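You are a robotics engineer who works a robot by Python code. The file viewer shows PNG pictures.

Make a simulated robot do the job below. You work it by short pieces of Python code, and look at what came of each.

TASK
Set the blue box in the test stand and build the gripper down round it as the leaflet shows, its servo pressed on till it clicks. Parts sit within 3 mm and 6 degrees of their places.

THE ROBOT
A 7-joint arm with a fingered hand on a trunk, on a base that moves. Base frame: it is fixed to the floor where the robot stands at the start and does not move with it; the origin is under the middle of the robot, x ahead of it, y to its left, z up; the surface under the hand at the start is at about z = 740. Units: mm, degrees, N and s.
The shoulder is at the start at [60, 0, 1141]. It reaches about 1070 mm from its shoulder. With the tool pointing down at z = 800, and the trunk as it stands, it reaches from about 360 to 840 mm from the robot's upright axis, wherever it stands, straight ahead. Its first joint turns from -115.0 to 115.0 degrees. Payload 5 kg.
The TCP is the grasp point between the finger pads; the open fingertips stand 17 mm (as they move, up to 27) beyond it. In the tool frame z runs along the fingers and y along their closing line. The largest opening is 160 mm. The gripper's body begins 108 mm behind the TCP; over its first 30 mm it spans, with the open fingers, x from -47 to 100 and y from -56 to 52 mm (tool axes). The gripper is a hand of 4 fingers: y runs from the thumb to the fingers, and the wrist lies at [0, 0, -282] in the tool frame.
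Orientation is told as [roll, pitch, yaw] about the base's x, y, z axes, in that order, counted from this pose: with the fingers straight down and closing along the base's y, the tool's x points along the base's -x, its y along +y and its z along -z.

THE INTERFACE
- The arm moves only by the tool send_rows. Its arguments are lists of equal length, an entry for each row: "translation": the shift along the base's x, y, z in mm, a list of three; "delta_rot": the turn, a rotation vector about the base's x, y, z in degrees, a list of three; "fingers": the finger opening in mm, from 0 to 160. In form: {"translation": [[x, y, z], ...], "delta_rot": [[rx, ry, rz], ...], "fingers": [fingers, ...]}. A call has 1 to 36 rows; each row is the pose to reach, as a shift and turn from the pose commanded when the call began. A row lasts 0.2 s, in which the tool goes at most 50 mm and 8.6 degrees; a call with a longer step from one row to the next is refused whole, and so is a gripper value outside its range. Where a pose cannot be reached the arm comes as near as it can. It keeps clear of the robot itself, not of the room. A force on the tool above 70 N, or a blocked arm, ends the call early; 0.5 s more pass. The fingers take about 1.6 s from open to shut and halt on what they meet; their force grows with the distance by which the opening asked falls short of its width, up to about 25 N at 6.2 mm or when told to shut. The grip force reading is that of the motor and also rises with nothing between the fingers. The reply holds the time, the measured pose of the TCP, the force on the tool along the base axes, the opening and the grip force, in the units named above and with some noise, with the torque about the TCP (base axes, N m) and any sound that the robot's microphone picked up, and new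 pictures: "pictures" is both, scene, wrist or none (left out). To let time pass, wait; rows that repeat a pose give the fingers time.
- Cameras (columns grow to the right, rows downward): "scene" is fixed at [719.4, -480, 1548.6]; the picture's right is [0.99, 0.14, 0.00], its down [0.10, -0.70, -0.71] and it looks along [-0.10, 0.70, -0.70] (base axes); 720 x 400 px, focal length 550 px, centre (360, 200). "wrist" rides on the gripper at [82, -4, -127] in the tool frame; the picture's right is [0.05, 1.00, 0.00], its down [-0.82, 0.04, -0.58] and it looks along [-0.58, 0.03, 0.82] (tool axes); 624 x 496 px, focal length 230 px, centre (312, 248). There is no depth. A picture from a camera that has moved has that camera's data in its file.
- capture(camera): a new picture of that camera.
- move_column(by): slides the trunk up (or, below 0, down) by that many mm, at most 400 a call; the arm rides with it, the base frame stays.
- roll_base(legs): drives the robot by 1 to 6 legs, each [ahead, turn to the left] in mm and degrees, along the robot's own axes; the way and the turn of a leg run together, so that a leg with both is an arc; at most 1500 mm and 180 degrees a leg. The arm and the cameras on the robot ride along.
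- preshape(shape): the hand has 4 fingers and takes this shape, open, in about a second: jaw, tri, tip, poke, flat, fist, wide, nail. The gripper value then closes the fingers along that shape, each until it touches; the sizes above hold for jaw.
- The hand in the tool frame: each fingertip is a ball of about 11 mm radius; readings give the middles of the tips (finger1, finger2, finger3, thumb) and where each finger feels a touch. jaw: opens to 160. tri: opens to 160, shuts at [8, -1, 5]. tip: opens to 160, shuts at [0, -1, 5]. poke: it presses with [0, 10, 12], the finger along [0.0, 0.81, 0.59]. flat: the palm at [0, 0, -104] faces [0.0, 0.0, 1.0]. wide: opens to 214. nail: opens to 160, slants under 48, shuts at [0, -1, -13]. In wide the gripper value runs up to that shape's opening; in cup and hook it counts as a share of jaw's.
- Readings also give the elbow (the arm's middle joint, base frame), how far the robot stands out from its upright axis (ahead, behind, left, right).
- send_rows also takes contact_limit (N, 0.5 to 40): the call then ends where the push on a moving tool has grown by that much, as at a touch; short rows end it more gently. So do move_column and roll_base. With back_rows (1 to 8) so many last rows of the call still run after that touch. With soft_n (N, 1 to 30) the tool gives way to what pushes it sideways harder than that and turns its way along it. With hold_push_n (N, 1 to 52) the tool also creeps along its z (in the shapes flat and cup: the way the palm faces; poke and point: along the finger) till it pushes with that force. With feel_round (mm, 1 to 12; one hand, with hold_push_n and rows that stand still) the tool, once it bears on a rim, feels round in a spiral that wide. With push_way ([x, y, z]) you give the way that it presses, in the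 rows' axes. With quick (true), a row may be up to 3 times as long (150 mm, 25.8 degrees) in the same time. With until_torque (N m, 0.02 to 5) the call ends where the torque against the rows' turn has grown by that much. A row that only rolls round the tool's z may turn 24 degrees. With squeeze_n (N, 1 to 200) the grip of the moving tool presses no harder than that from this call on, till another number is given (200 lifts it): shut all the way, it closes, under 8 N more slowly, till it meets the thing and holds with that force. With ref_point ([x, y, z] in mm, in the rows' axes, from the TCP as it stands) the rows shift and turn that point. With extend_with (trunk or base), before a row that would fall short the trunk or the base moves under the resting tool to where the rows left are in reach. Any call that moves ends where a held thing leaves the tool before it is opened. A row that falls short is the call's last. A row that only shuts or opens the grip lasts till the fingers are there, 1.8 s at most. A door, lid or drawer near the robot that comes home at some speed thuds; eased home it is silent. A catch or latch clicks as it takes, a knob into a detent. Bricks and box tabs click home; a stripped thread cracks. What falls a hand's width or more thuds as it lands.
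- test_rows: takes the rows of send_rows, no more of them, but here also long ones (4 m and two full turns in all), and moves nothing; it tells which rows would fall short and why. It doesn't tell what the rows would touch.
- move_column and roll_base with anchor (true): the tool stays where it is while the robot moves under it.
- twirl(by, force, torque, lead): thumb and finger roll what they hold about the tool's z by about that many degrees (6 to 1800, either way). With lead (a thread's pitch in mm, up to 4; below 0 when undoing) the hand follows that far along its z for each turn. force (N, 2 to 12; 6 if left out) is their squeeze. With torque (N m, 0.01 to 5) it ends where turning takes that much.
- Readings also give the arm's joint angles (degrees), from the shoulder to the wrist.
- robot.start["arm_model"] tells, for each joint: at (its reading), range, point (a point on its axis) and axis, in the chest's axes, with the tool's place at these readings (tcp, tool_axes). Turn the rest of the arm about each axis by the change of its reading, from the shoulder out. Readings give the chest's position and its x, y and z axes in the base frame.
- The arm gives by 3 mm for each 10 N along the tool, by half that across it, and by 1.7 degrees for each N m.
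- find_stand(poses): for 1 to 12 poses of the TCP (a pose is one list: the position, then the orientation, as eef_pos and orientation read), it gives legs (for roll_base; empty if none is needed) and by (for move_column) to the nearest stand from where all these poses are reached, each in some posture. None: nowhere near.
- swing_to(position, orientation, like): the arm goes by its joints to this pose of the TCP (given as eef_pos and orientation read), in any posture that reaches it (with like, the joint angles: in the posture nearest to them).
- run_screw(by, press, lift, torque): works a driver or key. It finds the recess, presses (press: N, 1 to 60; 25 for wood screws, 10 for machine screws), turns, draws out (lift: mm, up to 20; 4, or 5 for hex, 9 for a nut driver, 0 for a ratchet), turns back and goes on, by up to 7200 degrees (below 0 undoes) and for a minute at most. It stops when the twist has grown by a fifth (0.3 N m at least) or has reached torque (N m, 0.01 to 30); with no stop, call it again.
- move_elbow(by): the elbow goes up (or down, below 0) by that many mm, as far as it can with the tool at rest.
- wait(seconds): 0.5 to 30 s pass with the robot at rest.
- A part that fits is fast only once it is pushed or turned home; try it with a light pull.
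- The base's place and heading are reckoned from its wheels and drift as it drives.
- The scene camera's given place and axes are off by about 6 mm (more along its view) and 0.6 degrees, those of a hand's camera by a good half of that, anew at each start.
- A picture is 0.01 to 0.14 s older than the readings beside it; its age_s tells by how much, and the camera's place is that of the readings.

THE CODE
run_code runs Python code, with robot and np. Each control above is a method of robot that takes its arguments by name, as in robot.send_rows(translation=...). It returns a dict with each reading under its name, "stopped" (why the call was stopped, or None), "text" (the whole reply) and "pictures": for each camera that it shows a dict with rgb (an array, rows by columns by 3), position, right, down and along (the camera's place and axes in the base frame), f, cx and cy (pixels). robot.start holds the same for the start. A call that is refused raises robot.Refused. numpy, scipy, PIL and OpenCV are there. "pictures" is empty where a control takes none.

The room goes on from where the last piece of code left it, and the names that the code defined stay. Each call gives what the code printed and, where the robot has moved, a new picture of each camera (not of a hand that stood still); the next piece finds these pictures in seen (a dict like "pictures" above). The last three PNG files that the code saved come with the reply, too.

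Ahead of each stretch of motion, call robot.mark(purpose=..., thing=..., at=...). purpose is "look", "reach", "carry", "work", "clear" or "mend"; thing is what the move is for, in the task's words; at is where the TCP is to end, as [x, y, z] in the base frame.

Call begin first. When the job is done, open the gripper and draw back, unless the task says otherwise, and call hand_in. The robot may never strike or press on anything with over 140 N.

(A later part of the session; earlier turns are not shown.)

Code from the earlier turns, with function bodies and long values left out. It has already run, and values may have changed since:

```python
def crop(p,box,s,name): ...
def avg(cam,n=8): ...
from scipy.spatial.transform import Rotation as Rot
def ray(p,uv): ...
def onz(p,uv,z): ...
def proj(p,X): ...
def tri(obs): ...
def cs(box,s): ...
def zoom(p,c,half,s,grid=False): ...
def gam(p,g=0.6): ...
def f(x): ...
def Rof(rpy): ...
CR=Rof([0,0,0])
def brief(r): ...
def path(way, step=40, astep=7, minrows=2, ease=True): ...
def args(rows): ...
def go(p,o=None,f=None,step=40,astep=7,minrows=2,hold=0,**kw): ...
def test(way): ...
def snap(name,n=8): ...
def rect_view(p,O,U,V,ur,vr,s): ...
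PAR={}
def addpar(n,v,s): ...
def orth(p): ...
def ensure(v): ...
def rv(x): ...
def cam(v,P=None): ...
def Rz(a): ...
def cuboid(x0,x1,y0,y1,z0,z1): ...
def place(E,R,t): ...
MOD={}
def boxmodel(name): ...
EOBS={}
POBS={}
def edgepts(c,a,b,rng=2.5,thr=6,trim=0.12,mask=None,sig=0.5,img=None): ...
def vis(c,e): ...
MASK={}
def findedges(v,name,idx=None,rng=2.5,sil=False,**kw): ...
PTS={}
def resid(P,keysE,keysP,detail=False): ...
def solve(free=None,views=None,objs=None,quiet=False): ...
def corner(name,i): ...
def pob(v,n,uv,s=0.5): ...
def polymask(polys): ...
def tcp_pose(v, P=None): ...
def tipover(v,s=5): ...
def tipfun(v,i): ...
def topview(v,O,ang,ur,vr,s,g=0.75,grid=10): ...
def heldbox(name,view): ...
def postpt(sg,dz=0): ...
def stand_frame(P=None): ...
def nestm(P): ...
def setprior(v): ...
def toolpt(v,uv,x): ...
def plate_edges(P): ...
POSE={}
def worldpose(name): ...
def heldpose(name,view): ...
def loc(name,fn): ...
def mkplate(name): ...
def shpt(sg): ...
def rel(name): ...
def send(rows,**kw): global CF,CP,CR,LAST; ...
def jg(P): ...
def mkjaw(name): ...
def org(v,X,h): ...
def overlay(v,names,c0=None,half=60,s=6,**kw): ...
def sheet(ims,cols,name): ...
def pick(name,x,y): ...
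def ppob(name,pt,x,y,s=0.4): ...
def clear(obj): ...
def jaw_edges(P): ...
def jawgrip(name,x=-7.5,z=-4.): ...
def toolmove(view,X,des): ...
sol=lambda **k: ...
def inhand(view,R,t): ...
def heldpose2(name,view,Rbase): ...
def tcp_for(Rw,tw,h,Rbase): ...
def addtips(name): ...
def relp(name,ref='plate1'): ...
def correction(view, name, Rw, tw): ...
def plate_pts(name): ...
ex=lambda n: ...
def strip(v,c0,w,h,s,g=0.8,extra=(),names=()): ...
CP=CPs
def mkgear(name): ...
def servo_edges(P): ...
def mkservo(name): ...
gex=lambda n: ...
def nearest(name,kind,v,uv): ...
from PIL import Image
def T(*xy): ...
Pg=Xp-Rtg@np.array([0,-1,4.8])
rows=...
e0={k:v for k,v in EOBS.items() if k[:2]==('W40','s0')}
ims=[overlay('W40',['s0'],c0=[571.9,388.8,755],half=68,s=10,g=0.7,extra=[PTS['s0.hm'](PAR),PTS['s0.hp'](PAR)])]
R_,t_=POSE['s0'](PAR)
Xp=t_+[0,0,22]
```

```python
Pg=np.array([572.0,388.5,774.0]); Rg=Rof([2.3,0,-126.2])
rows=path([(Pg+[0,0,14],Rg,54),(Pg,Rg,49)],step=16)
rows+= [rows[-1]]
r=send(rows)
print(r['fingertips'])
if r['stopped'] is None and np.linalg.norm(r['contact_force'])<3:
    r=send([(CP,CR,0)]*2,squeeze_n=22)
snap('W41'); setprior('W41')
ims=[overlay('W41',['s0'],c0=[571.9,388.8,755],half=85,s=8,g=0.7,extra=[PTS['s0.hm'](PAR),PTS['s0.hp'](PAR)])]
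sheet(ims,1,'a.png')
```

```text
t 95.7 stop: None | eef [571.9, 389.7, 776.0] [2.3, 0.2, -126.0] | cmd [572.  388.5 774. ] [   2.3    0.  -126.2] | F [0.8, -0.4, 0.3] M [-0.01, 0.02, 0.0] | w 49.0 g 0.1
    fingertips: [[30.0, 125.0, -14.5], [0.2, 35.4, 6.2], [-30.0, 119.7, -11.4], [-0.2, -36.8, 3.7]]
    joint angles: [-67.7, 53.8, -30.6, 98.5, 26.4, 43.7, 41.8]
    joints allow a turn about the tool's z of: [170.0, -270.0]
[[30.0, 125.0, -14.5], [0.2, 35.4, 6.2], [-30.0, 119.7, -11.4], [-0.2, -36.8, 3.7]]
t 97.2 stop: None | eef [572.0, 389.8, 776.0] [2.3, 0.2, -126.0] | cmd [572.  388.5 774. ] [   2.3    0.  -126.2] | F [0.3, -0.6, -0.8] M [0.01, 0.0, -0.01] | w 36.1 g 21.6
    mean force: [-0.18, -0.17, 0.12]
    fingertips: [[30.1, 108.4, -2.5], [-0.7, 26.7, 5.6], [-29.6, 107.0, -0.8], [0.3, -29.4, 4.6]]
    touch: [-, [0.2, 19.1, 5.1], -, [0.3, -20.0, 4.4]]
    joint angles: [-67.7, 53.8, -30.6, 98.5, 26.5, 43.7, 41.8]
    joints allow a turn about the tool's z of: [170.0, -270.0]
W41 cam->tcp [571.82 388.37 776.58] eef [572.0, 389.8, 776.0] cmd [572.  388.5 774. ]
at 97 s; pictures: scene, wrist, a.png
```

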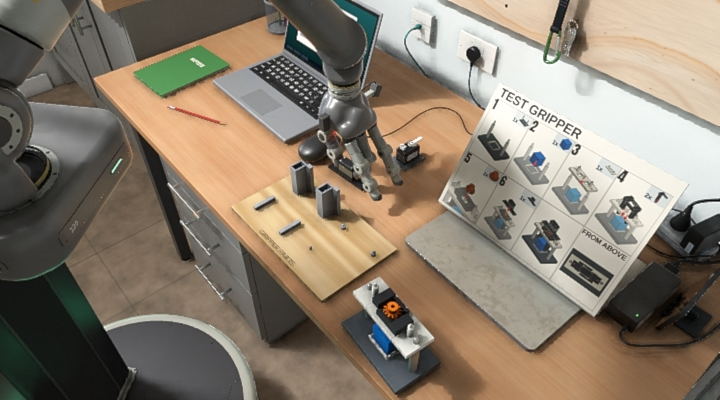

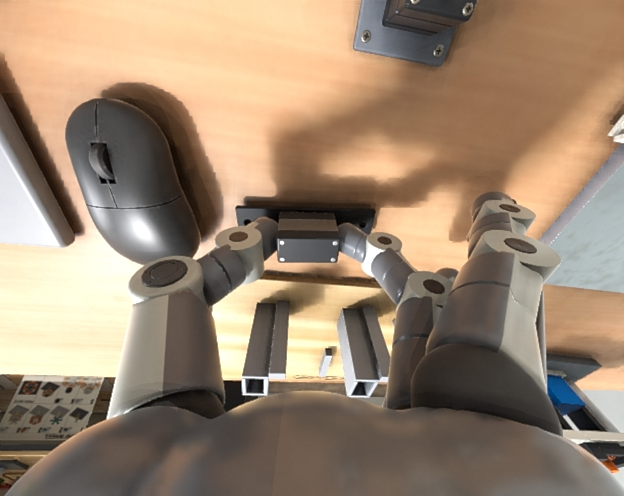

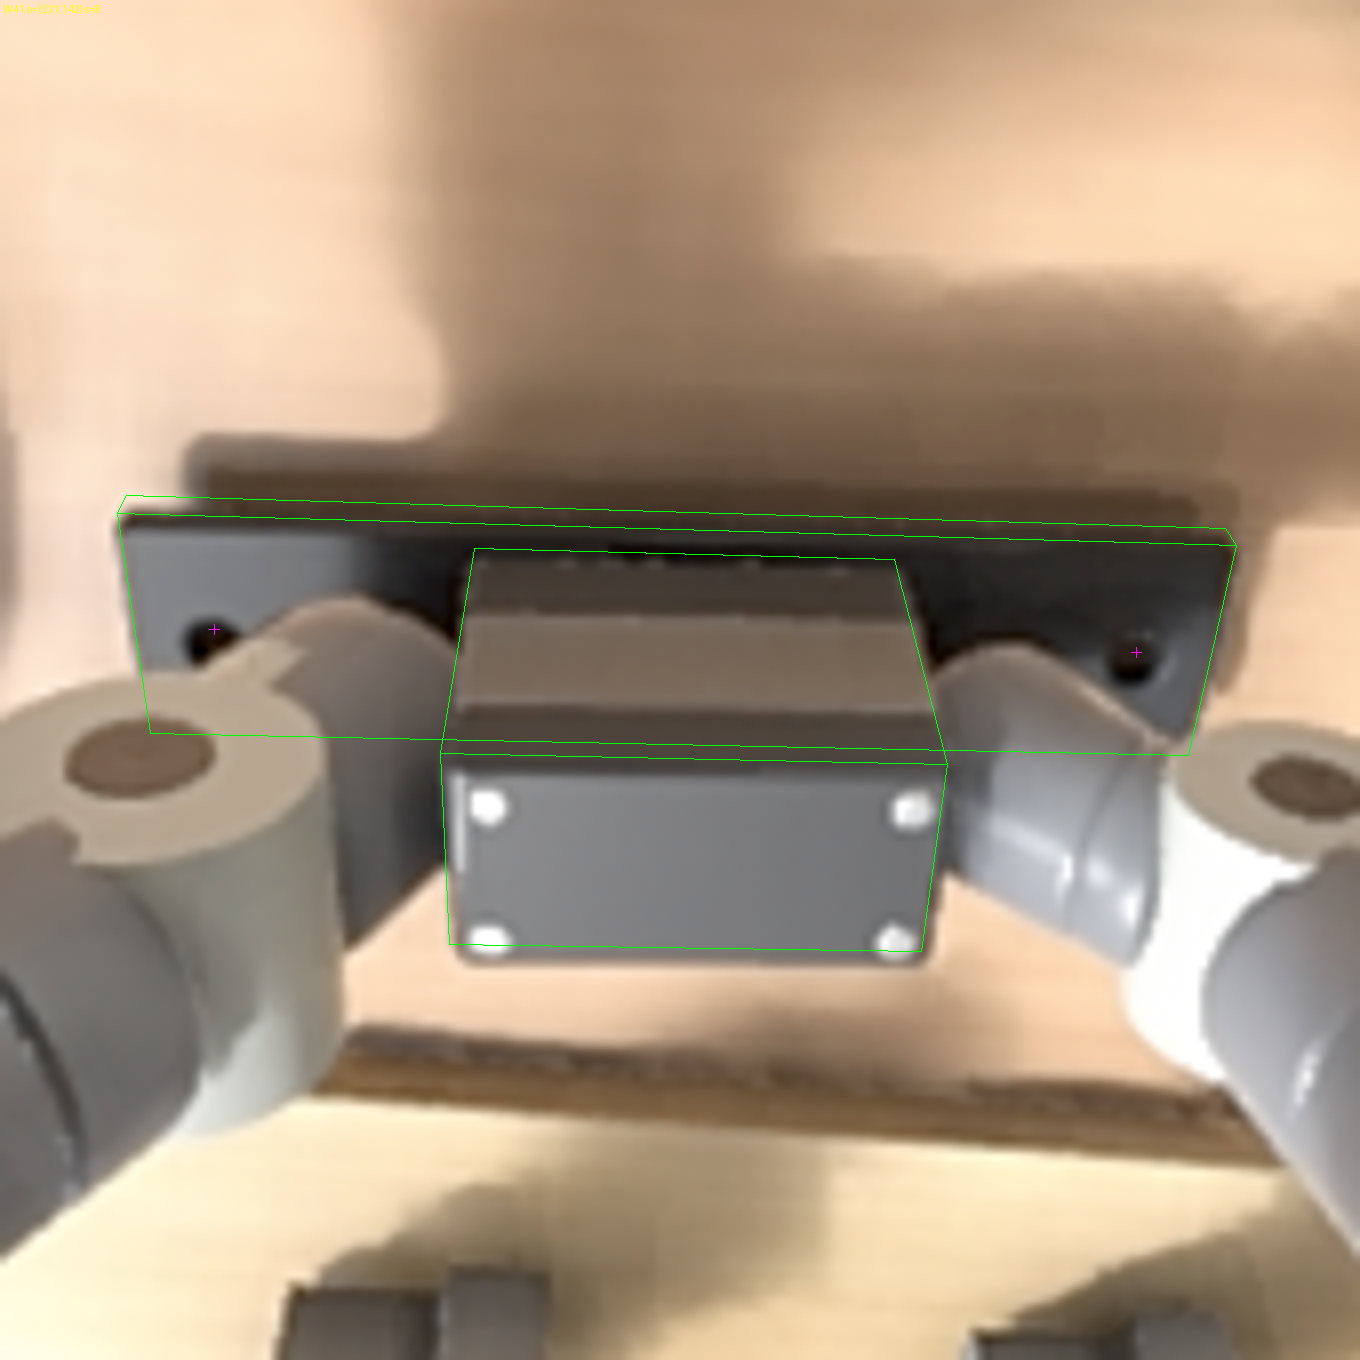

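```python
RB=Rz(90)
R_,t_=POSE['s0'](PAR); h0=inhand('W41',R_@RB.T,t_); print(h0)
addpar('hs41',h0,[3,3,3,4,4,4]); heldpose2('hs41','W41',RB); mkservo('hs41')
# screws on the body's top as extra points (places fitted from W40)
addpar('scr',[16.2,6.2,36.5],[2,2,1])
def screws(n):
    for k,(a,b) in dict(sa=(-1,1),sb=(1,1),sc=(-1,-1),sd=(1,-1)).items(): PTS[f'{n}.{k}']=loc(n,lambda P,a=a,b=b:[a*P['scr'][0],b*P['scr'][1],P['scr'][2]])
screws('s0'); screws('hs41')
def blob(v,uv,r=3.2,sign=1):
    im=cam(v)['rgb'].astype(float).mean(2)*sign; uv=np.array(uv,float)
    yy,xx=np.mgrid[:im.shape[0],:im.shape[1]]+0.5
    for it in range(4):
        m=(xx-uv[0])**2+(yy-uv[1])**2<r*r; lo=np.percentile(im[m],20); hi=im[m].max(); w=np.clip(im-(lo+0.4*(hi-lo)),0,None)*m
        uv=np.array([(w*xx).sum(),(w*yy).sum()])/w.sum()
    return uv
for k in('sa','sb','sc','sd'):
    uv=blob('W40',proj(cam('W40'),PTS['s0.'+k](PAR))); pob('W40','s0.'+k,uv,0.2); print(k,uv)
solve(['scr'],views=['W40'],objs=['s0'])
for k,xy in dict(sa=(487,806),sb=(911,810),sc=(488,940),sd=(895,943)).items():
    uv=blob('W41',pick('a.png',*xy)[1]); pob('W41','hs41.'+k,uv,0.25); print(k,uv)
ppob('a.png','hs41.hp',1138,660,0.5); ppob('a.png','hs41.hm',213,645,0.5)
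solve(['hs41'],views=['W41'],objs=['hs41'])
def servoedges(v,n,idx=(1,2,3,12,14),rng=1.5):
    c=cam(v); R,t=POSE[n](PAR)
    MASK[v]=polymask([[(225,222),(262,214),(278,218),(278,270),(225,270)],[(338,222),(352,220),(372,232),(400,232),(400,270),(338,270)]])
    findedges(v,n,idx=list(idx),rng=rng)
servoedges('W41','hs41')
k=('W41','hs41',2); EOBS[k]=EOBS[k][(EOBS[k][:,0]<265)|(EOBS[k][:,0]>362)]
solve(['hs41'],views=['W41'],objs=['hs41'])
R_,t_=POSE['hs41'](PAR); print(t_,Rot.from_matrix(R_).as_euler('xyz',degrees=True))
sx=lambda n:[PTS[f'{n}.{k}'](PAR) for k in('hm','hp','sa','sb','sc','sd')]
sheet([strip('W41',t_+[0,0,8],78,42,12,g=0.65,extra=sx('hs41'),names=['hs41'])],1,'b.png')
```

```text
[-0.13 -1.25 27.97 -2.42 -0.33 -0.25]
sa [282.48 211.76]
sb [325.45 213.11]
sc [282.82 226.73]
sd [323.96 227.6 ]
scr [16.4   6.45 36.27] +- [0.13 0.09 0.17]
cost 32.319712882386575 bad: []
sa [281.93 242.75]
sb [334.71 243.36]
sc [282.1  259.53]
sd [332.71 259.77]
hs41 [-0.72 -1.2  26.74 -2.96 -0.04 -0.07] +- [0.39 0.19 0.46 0.33 0.47 0.3 ]
cost 1.8018703636563569 bad: []
hs41 [-0.71 -1.12 26.53 -2.81 -0.15  0.03] +- [0.2  0.06 0.21 0.13 0.29 0.2 ]
cost 7.457664785336871 bad: []
[571.74 388.24 748.34] [  0.18   0.38 -35.95]
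at 97 s; pictures: b.png
```

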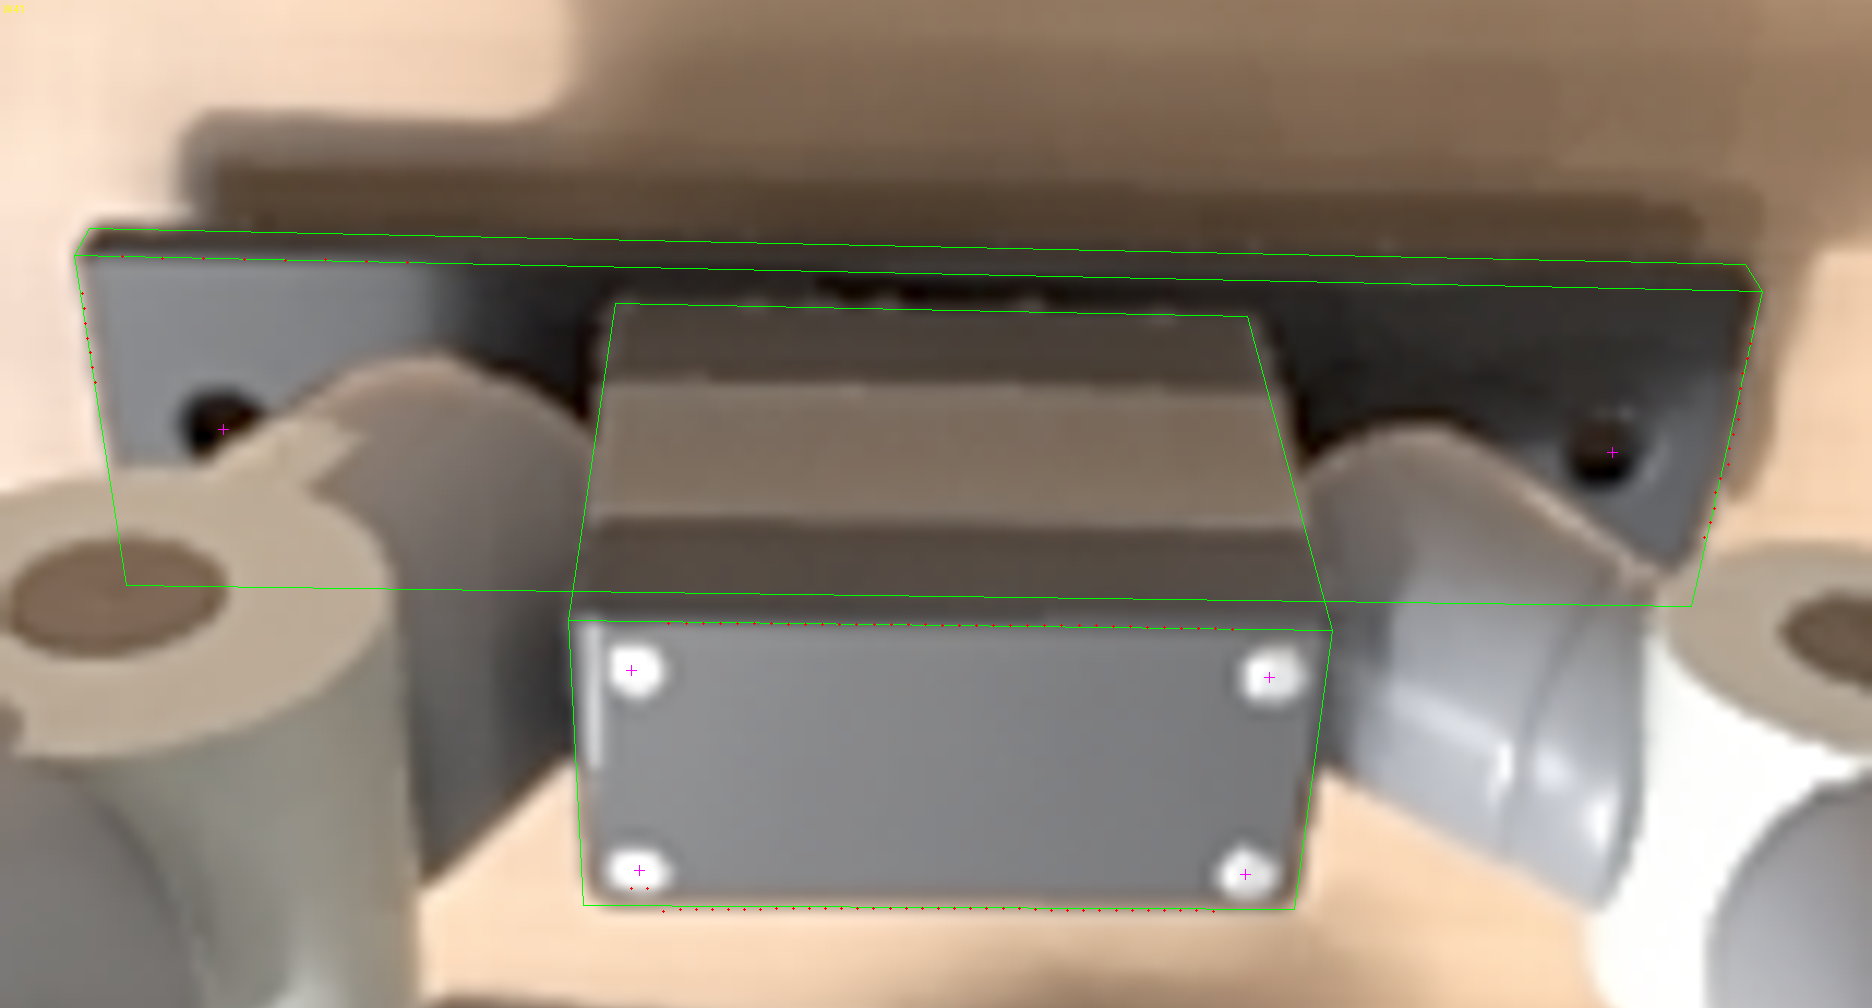

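```python
Rp1,tp1=POSE['plate1'](PAR); print(tp1,Rot.from_matrix(Rp1).as_euler('xyz',degrees=True))
seat=tp1+Rp1@np.array([0,0,20.6+3.9])
Ps,Rs_=tcp_for(Rp1,seat,PAR['hs41'],RB); print(Ps,Rs_.as_euler('xyz',degrees=True))
Hs=Ps+[0,0,7.8+33]
rows=path([(CP+[0,0,45],None,0),((590,355,885),[2.4,0,-127.5],0),((685,55,940),Rs_,0),(Hs+[-2,7,12],Rs_,0),(Hs,Rs_,0)],step=38)
t=robot.test_rows(**args(rows)); print(len(rows),t['text'])
if 'every row is in reach' in t['text']:
    robot.mark(purpose='carry',thing='servo',at=Ps.tolist())
    send(rows); snap('W42'); setprior('W42')
    addpar('hs42',PAR['hs41'],[1,1,1,2,2,2]); heldpose2('hs42','W42',RB); mkservo('hs42'); screws('hs42')
    R_,t_=POSE['hs42'](PAR)
    sheet([strip('W42',t_+[0,0,-10],100,62,9,g=0.8,extra=sx('hs42')+ex('plate1')+[PTS['posts.1'](PAR),PTS['posts.2'](PAR)],names=['plate1'])],1,'a.png')
    sheet([strip('W42',t_+[0,0,-10],100,62,9,g=0.8)],1,'b.png')
```

```text
[700.87  -0.43 829.17] [  0.     0.   -47.25]
[701.21   0.14 880.22] [   2.81    0.15 -137.27]
15 every row is in reach
fingertips at the last pose, as now bent (base frame): [[797.0, -58.0, 930.0], [720.0, -19.0, 919.0], [752.0, -98.0, 929.0], [682.0, 22.0, 917.0]]
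t 100.6 stop: None | eef [701.9, 0.4, 921.3] [2.6, 0.3, -137.4] | cmd [701.21   0.14 921.02] [   2.81    0.15 -137.27] | F [1.0, -0.8, -0.1] M [0.0, -0.01, 0.0] | w 35.8 g 22.2
    fingertips: [[29.8, 99.7, 2.8], [-0.7, 26.7, 5.6], [-30.7, 102.6, 2.0], [0.3, -29.4, 4.6]]
    touch: [-, [-0.3, 20.6, 5.9], -, [-0.5, -20.1, 3.9]]
    joint angles: [-33.7, 37.2, -42.0, 105.6, 16.3, 55.1, 9.5]
    joints allow a turn about the tool's z of: [230.0, -240.0]
W42 cam->tcp [702.43  -0.64 921.88] eef [701.9, 0.4, 921.3] cmd [701.21   0.14 921.02]
at 101 s; pictures: scene, wrist, a.png, b.png
```

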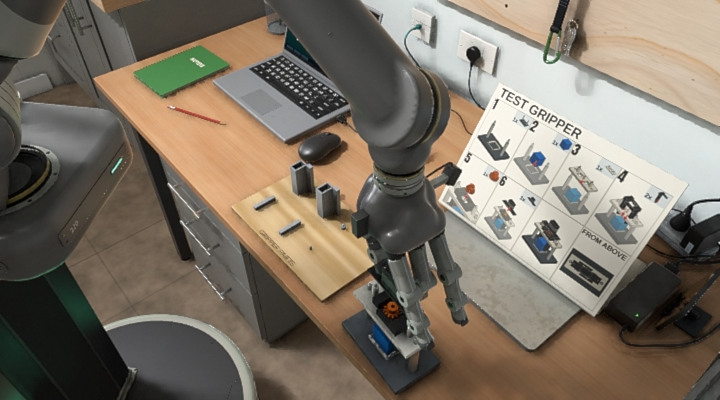

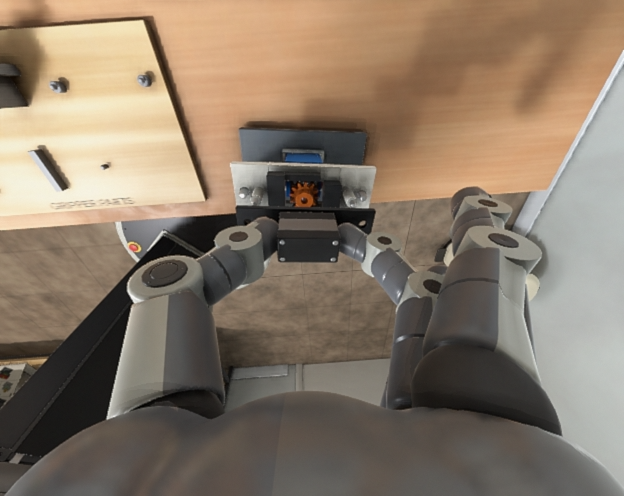

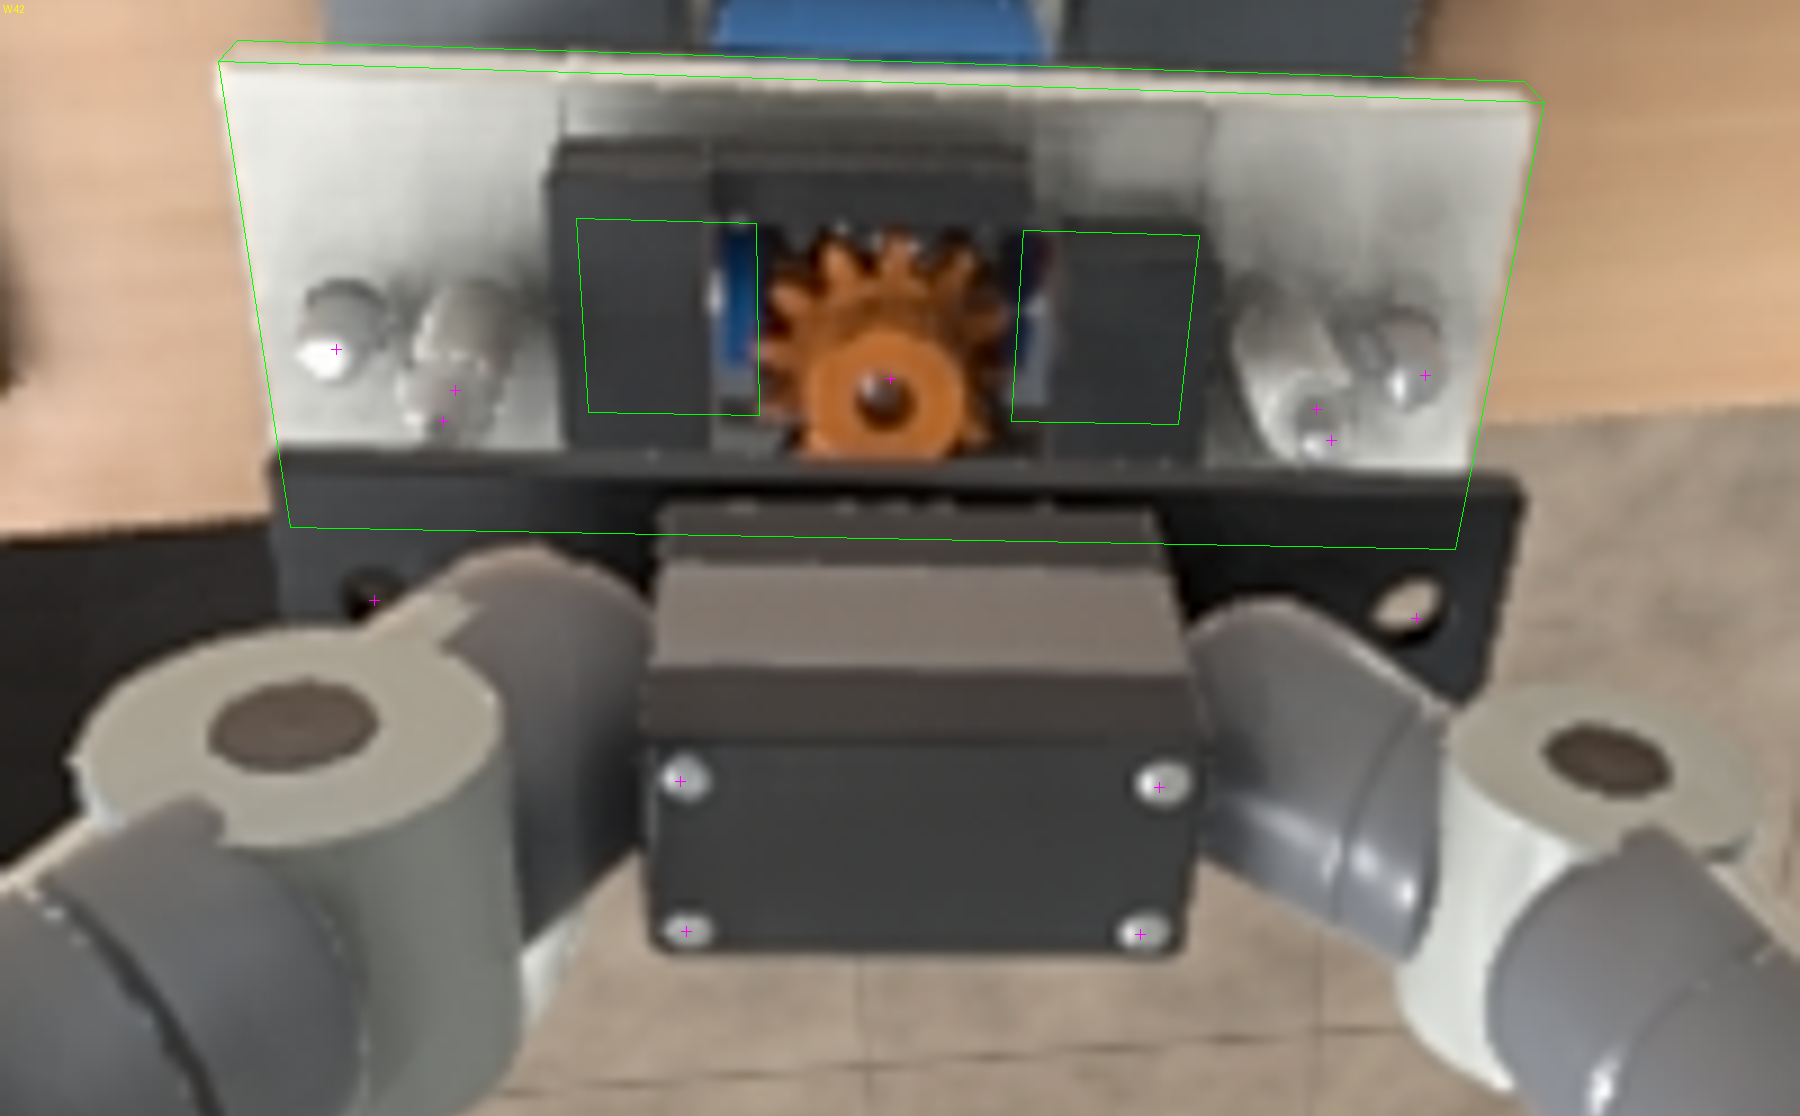

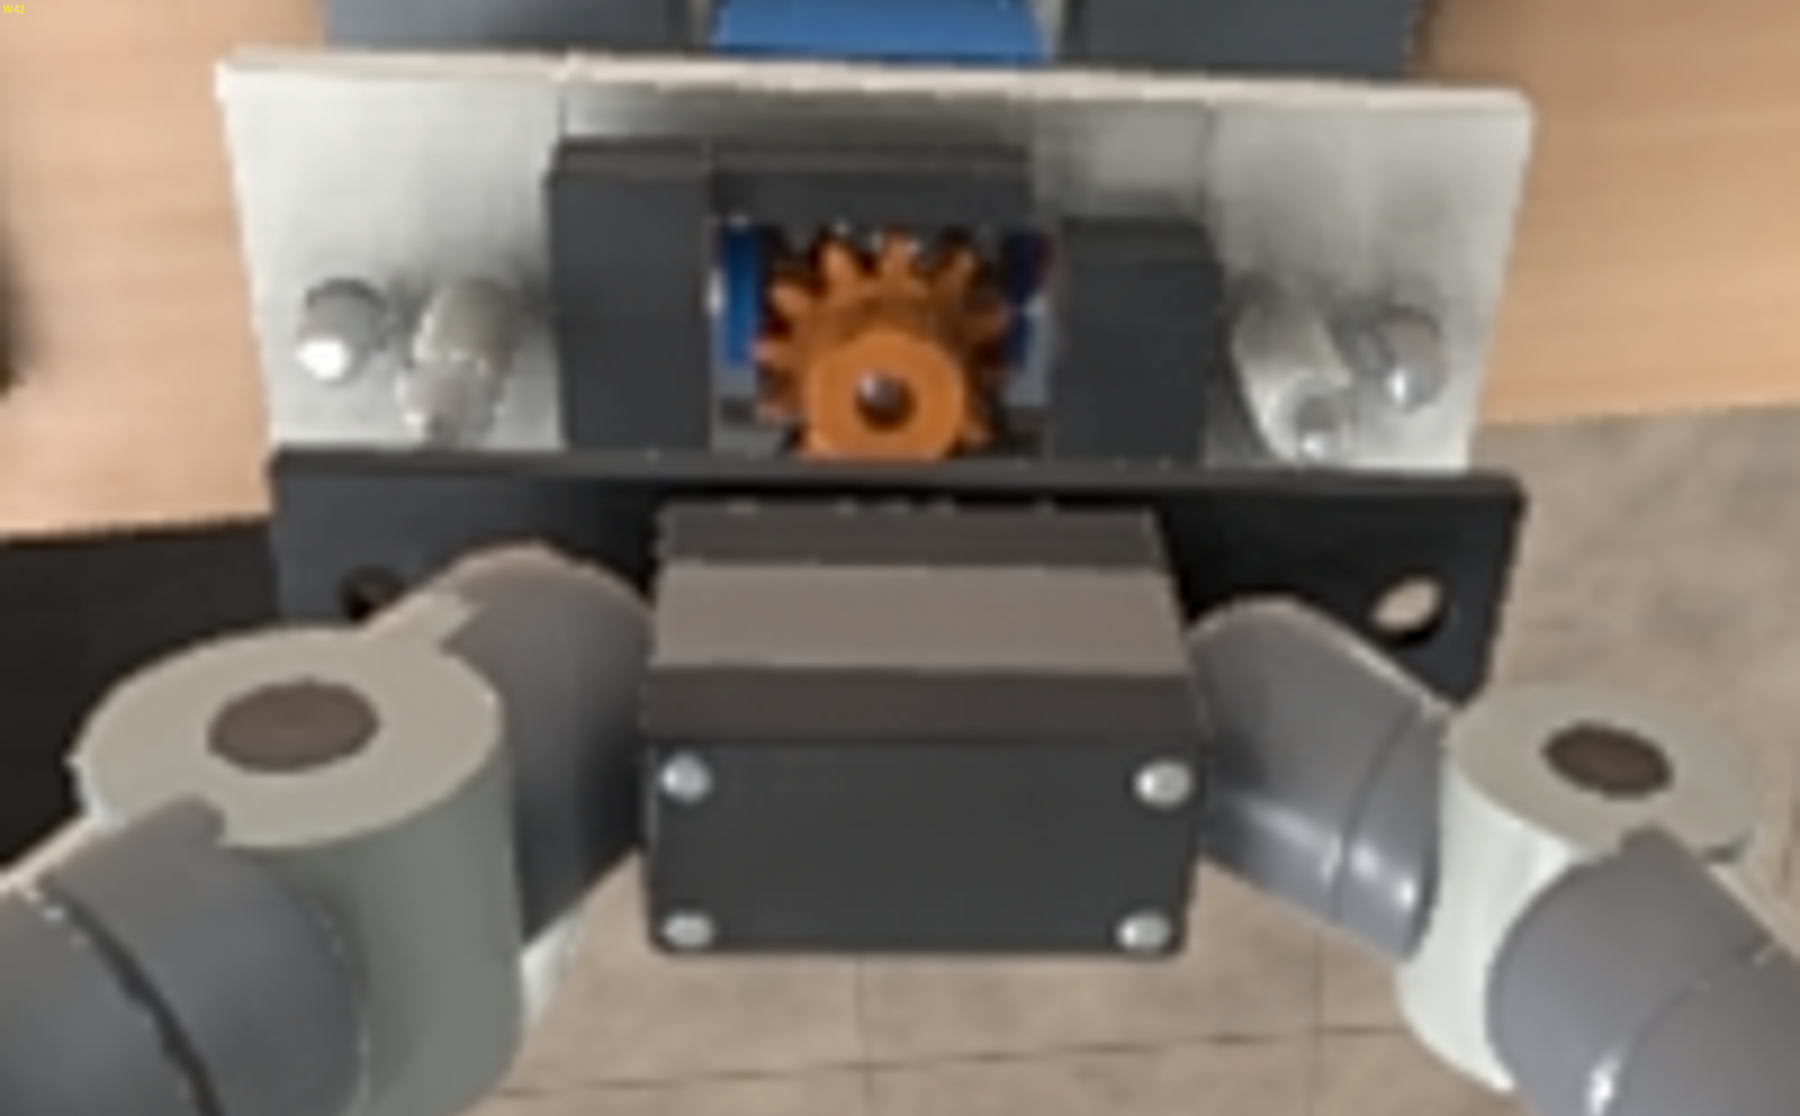

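```python
def zoomc(v,X,half=20,s=22,lo=None,hi=None):
    im=overlay(v,[],c0=X,half=half,s=s,g=1.0); t=im.info['t']; a=np.array(im).astype(float)
    lo=np.percentile(a,15) if lo is None else lo; hi=np.percentile(a,99.8) if hi is None else hi
    o=Image.fromarray(np.clip((a-lo)/(hi-lo)*255,0,255).astype(np.uint8)); o.info['t']=t; return o
A=(PTS['plate1.shm'](PAR)+PTS['posts.1'](PAR))/2; B=(PTS['plate1.shp'](PAR)+PTS['posts.2'](PAR))/2
sheet([zoomc('W42',A,lo=90,hi=250),zoomc('W42',B,lo=70,hi=240),zoomc('W42',PTS['hs42.hm'](PAR),lo=0,hi=110),zoomc('W42',PTS['hs42.hp'](PAR),lo=0,hi=110)],2,'a.png')
for i,e in enumerate(MOD['plate1'](PAR)): print(i,np.round(proj(cam('W42'),[e[0],e[1]]),0).tolist())
print(PAR['posts'], PTS['posts.1'](PAR),PTS['posts.2'](PAR))
```

```text
0 [[238.0, 215.0], [368.0, 217.0]]
1 [[368.0, 217.0], [378.0, 167.0]]
2 [[378.0, 167.0], [230.0, 163.0]]
3 [[230.0, 163.0], [238.0, 215.0]]
4 [[240.0, 211.0], [366.0, 214.0]]
5 [[366.0, 214.0], [375.0, 165.0]]
6 [[375.0, 165.0], [232.0, 161.0]]
7 [[232.0, 161.0], [240.0, 211.0]]
8 [[240.0, 211.0], [238.0, 215.0]]
9 [[366.0, 214.0], [368.0, 217.0]]
10 [[375.0, 165.0], [378.0, 167.0]]
11 [[232.0, 161.0], [230.0, 163.0]]
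12 [[271.0, 202.0], [290.0, 202.0]]
13 [[290.0, 202.0], [290.0, 181.0]]
14 [[290.0, 181.0], [270.0, 180.0]]
15 [[270.0, 180.0], [271.0, 202.0]]
16 [[318.0, 203.0], [337.0, 203.0]]
17 [[337.0, 203.0], [339.0, 182.0]]
18 [[339.0, 182.0], [320.0, 182.0]]
19 [[320.0, 182.0], [318.0, 203.0]]
[58.13 87.81 -0.59 -0.03] [661.23  42.09 839.19] [740.13 -43.32 839.19]
at 101 s; pictures: a.png
```

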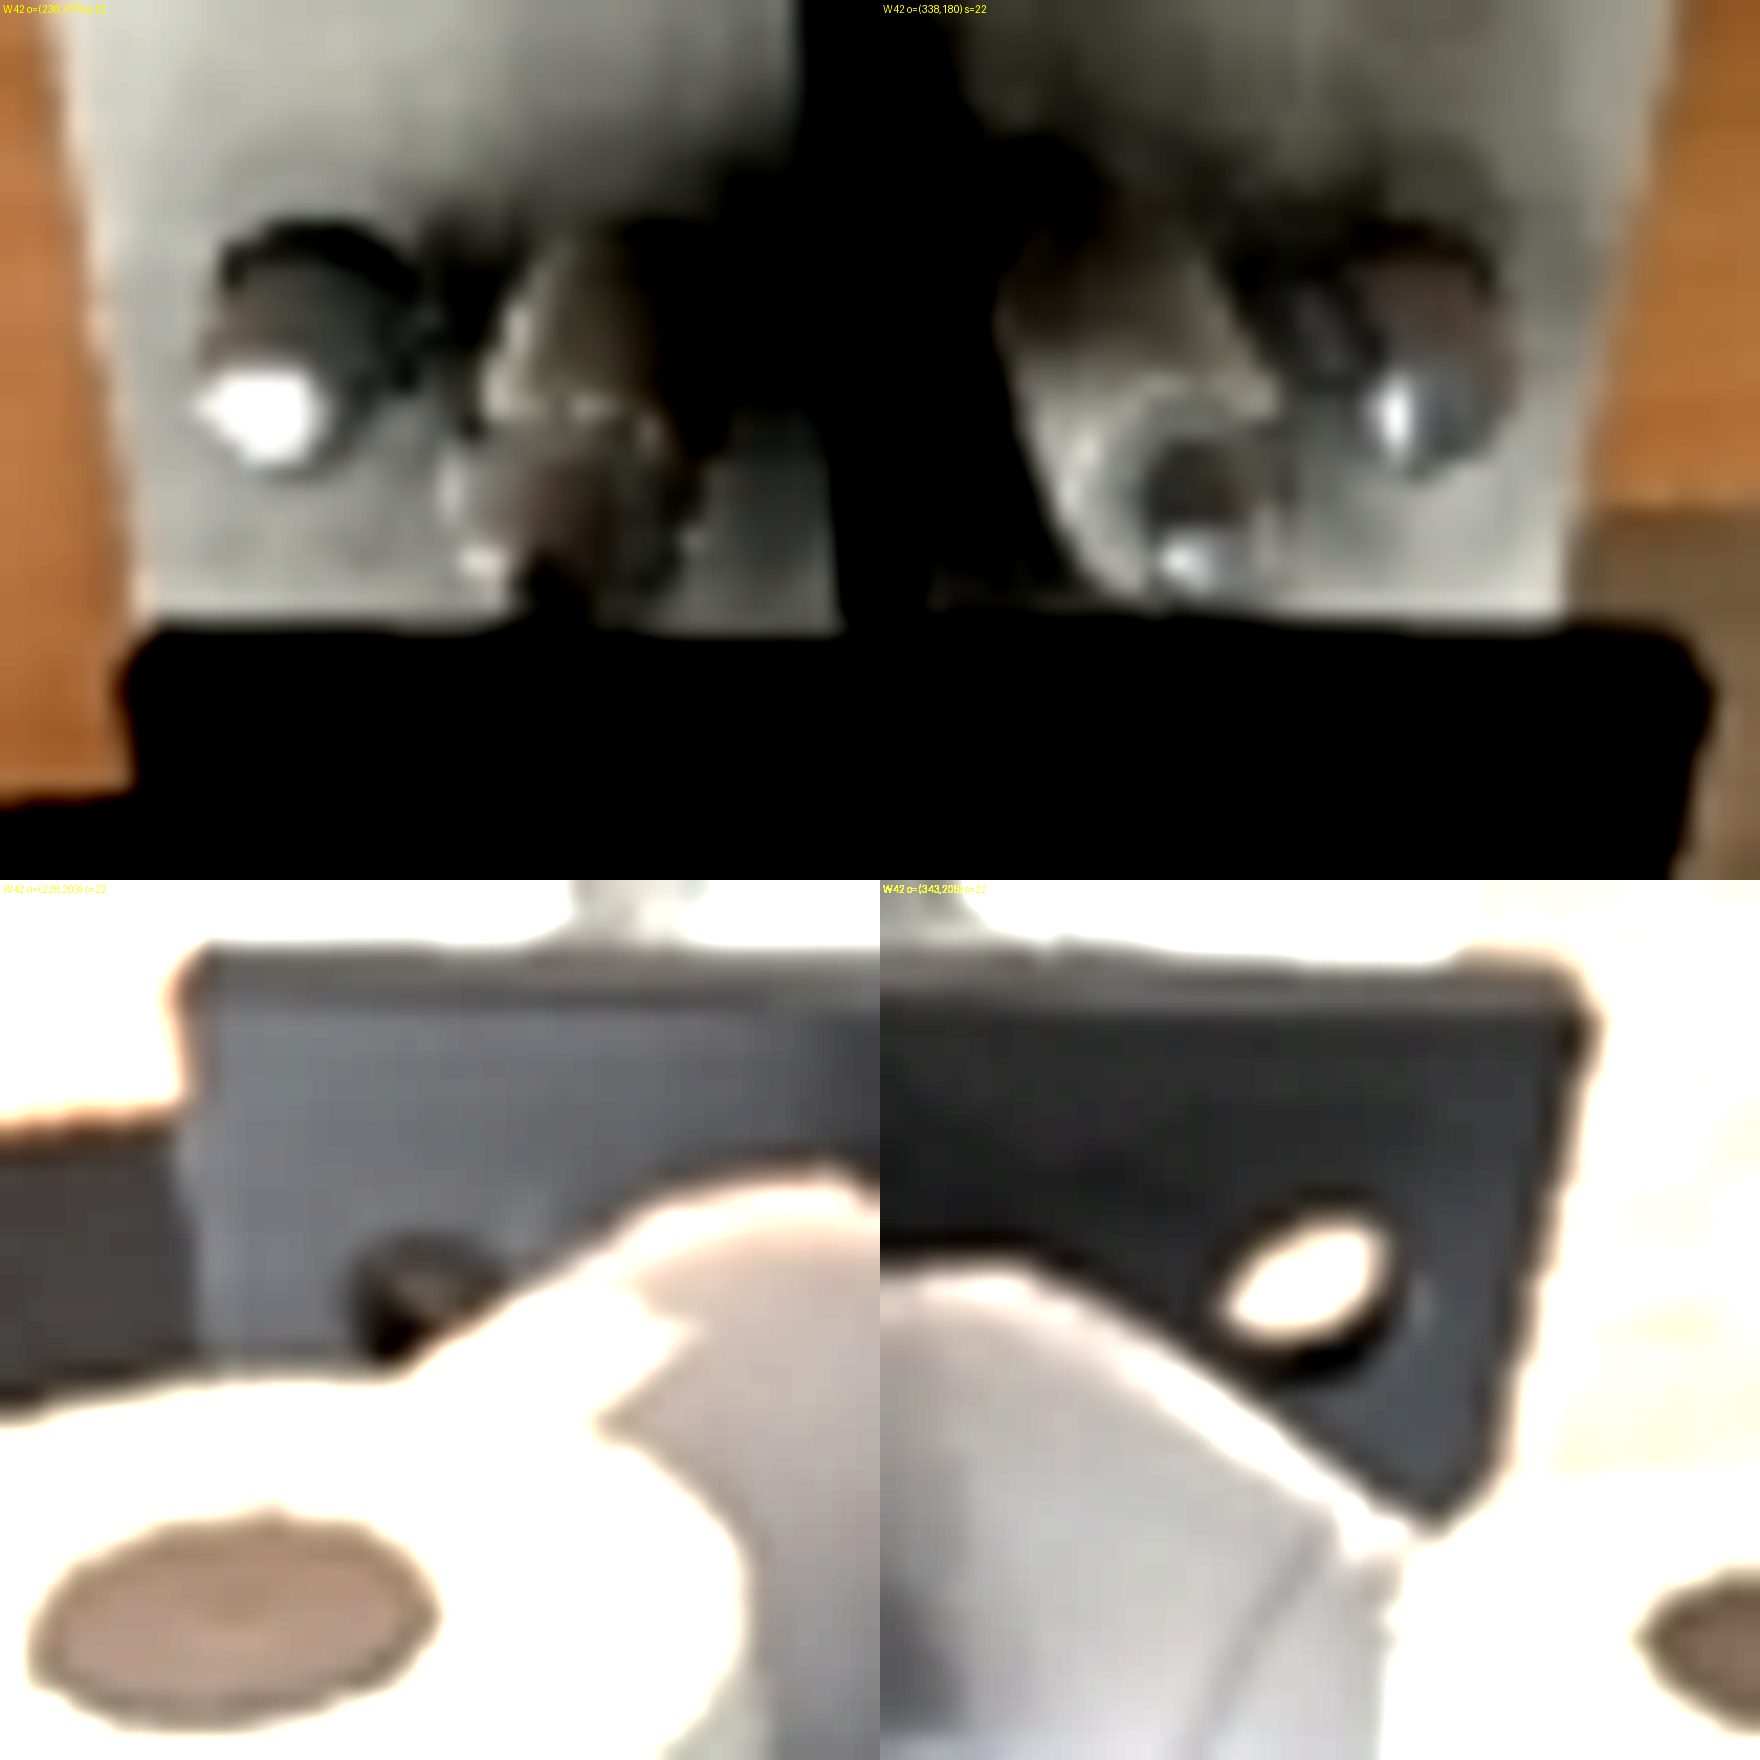

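```python
ppob('a.png','posts.1',273,415,0.4); ppob('a.png','posts.2',1432,420,0.4)
ppob('a.png','plate1.shm',572,520,0.4); ppob('a.png','plate1.shp',1185,497,0.4); ppob('a.png','plate1.stp',1215,568,0.4); ppob('a.png','plate1.stm',550,595,0.5)
ppob('b.png','g1.top',885,402,0.3)
PTS['hs42.hpm']=loc('hs42',lambda P:[P['sg'][6],0,-P['sg'][2]/2])
ppob('a.png','hs42.hpm',1308,1278,0.2); ppob('a.png','hs42.hm',437,1308,0.4)
for k,xy in dict(sa=(686,778),sb=(1163,783),sc=(688,929),sd=(1143,931)).items():
    ppob('b.png','hs42.'+k,*xy,0.25)
solve(['v_W42','hs42'],views=['W42'],objs=['hs42','plate1','posts','g1'])
servoedges('W42','hs42',idx=(1,3,6,12,14,13,15),rng=1.5)
for i in(13,15):
    k=('W42','hs42',i)
    if k in EOBS:
        EOBS[k]=EOBS[k][EOBS[k][:,1]>253]
        if len(EOBS[k])<2: del EOBS[k]
k=('W42','hs42',6); x=EOBS[k][:,0]; EOBS[k]=EOBS[k][(x<252)|((x>356)&(x<367))|((x>260)&(x<267))]
MASK['W42']=polymask([[(225,203),(390,206),(390,260),(225,260)]])
findedges('W42','plate1',idx=[1,3,6],rng=1.5)
solve(['v_W42','hs42'],views=['W42'],objs=['hs42','plate1','posts','g1'])
print('servo in plate frame',relp('hs42'))
print(correction('W42','hs42',Rp1,seat)[0],correction('W42','hs42',Rp1,seat)[1].as_euler('xyz',degrees=True))
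R_,t_=POSE['hs42'](PAR)
sheet([strip('W42',t_+[0,0,-15],85,58,11,g=0.8,extra=sx('hs42')+ex('plate1')+[PTS['posts.1'](PAR),PTS['posts.2'](PAR),PTS['g1.top'](PAR)],names=['plate1','hs42','j1','j2'])],1,'c.png')
```

```text
v_W42 [-0.08  0.63 -0.77  0.01 -0.11  0.03] +- [0.38 0.38 0.45 0.1  0.1  0.1 ]
hs42 [-0.6  -1.17 26.9  -3.28 -0.08 -0.19] +- [0.26 0.11 0.38 0.2  0.3  0.22]
cost 13.305860574040402 bad: []
v_W42 [-0.01  0.73 -0.33  0.   -0.07  0.05] +- [0.37 0.37 0.3  0.09 0.09 0.09]
hs42 [-0.34 -1.09 26.62 -3.24  0.21 -0.26] +- [0.14 0.06 0.21 0.12 0.2  0.14]
cost 41.246760383789095 bad: []
servo in plate frame (array([ 0.8 ,  1.42, 65.68]), array([ 0.56,  0.63, -0.42]))
[699.62   0.16 879.84] [   3.44   -0.41 -136.85]
at 101 s; pictures: c.png
```

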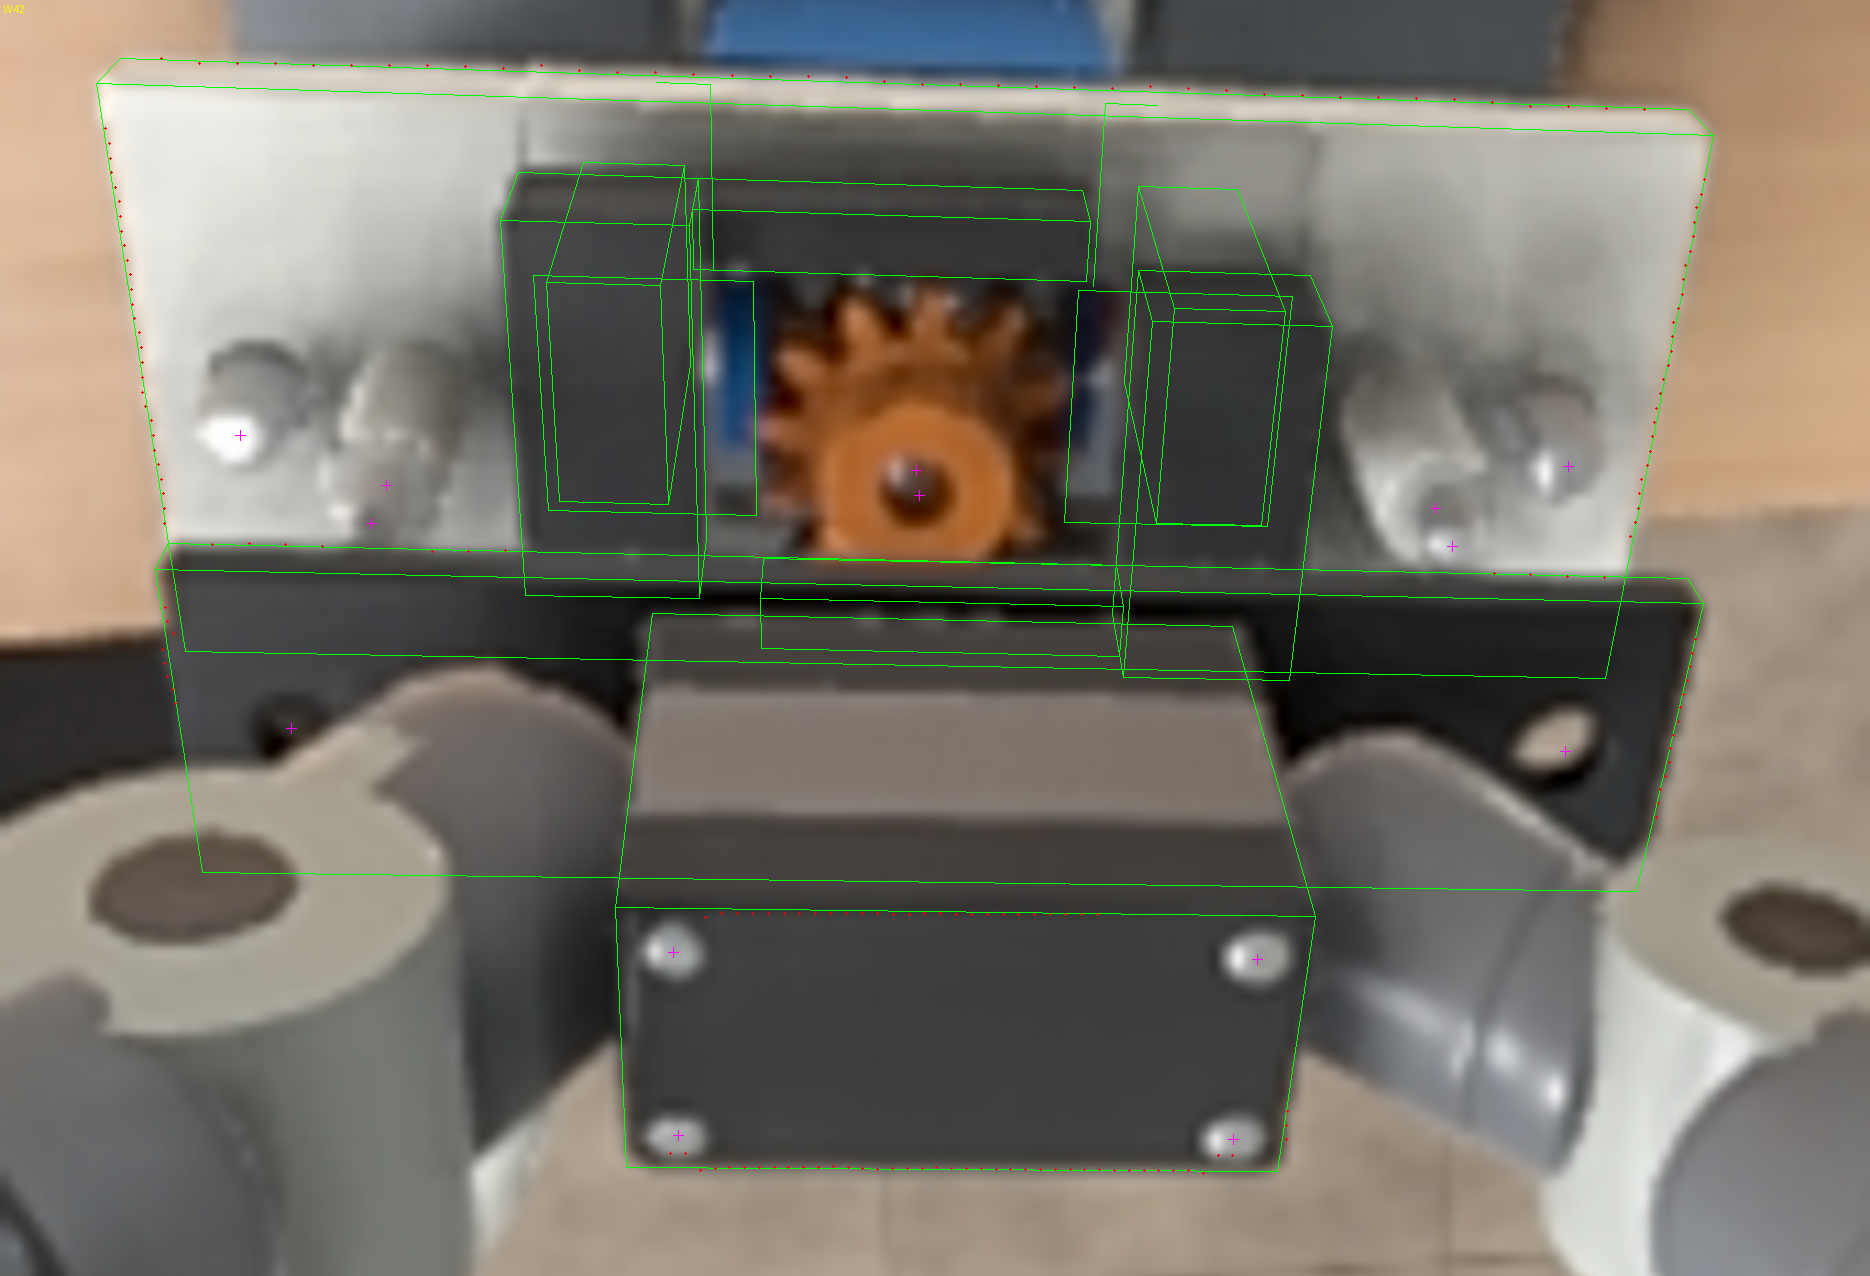

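```python
Ps,Rs_=correction('W42','hs42',Rp1,seat)
Rs_=Rof([3.35,-0.25,-136.9])
r=go(Ps+[0,0,10.5],Rs_,0,step=12,hold=1)
snap('W43'); setprior('W43')
addpar('hs43',PAR['hs42'],[.5,.5,.5,.7,.7,.7]); heldpose2('hs43','W43',RB); mkservo('hs43'); screws('hs43')
PTS['hs43.hpm']=loc('hs43',lambda P:[P['sg'][6],0,-P['sg'][2]/2])
R_,t_=POSE['hs43'](PAR)
sheet([strip('W43',t_+[0,0,0],90,58,10,g=0.8,extra=sx('hs43')+ex('plate1')+[PTS['posts.1'](PAR),PTS['posts.2'](PAR)],names=['plate1'])],1,'a.png')
sheet([strip('W43',t_+[0,0,0],90,58,10,g=0.8)],1,'b.png')
```

```text
t 102.0 stop: None | eef [701.2, 1.0, 891.4] [3.2, 0.0, -137.0] | cmd [699.62   0.16 890.34] [   3.35   -0.25 -136.9 ] | F [-0.3, 0.5, -0.7] M [-0.04, 0.0, 0.02] | w 35.8 g 22.6
    fingertips: [[29.8, 99.7, 2.8], [-0.7, 26.7, 5.6], [-30.7, 102.6, 2.0], [0.3, -29.4, 4.6]]
    touch: [-, [0.5, 19.9, 5.6], -, [0.2, -20.2, 3.8]]
    joint angles: [-32.6, 39.6, -40.0, 106.6, 19.4, 50.9, 9.2]
    joints allow a turn about the tool's z of: [220.0, -240.0]
W43 cam->tcp [701.59   1.17 891.72] eef [701.2, 1.0, 891.4] cmd [699.62   0.16 890.34]
at 102 s; pictures: scene, wrist, a.png, b.png
```

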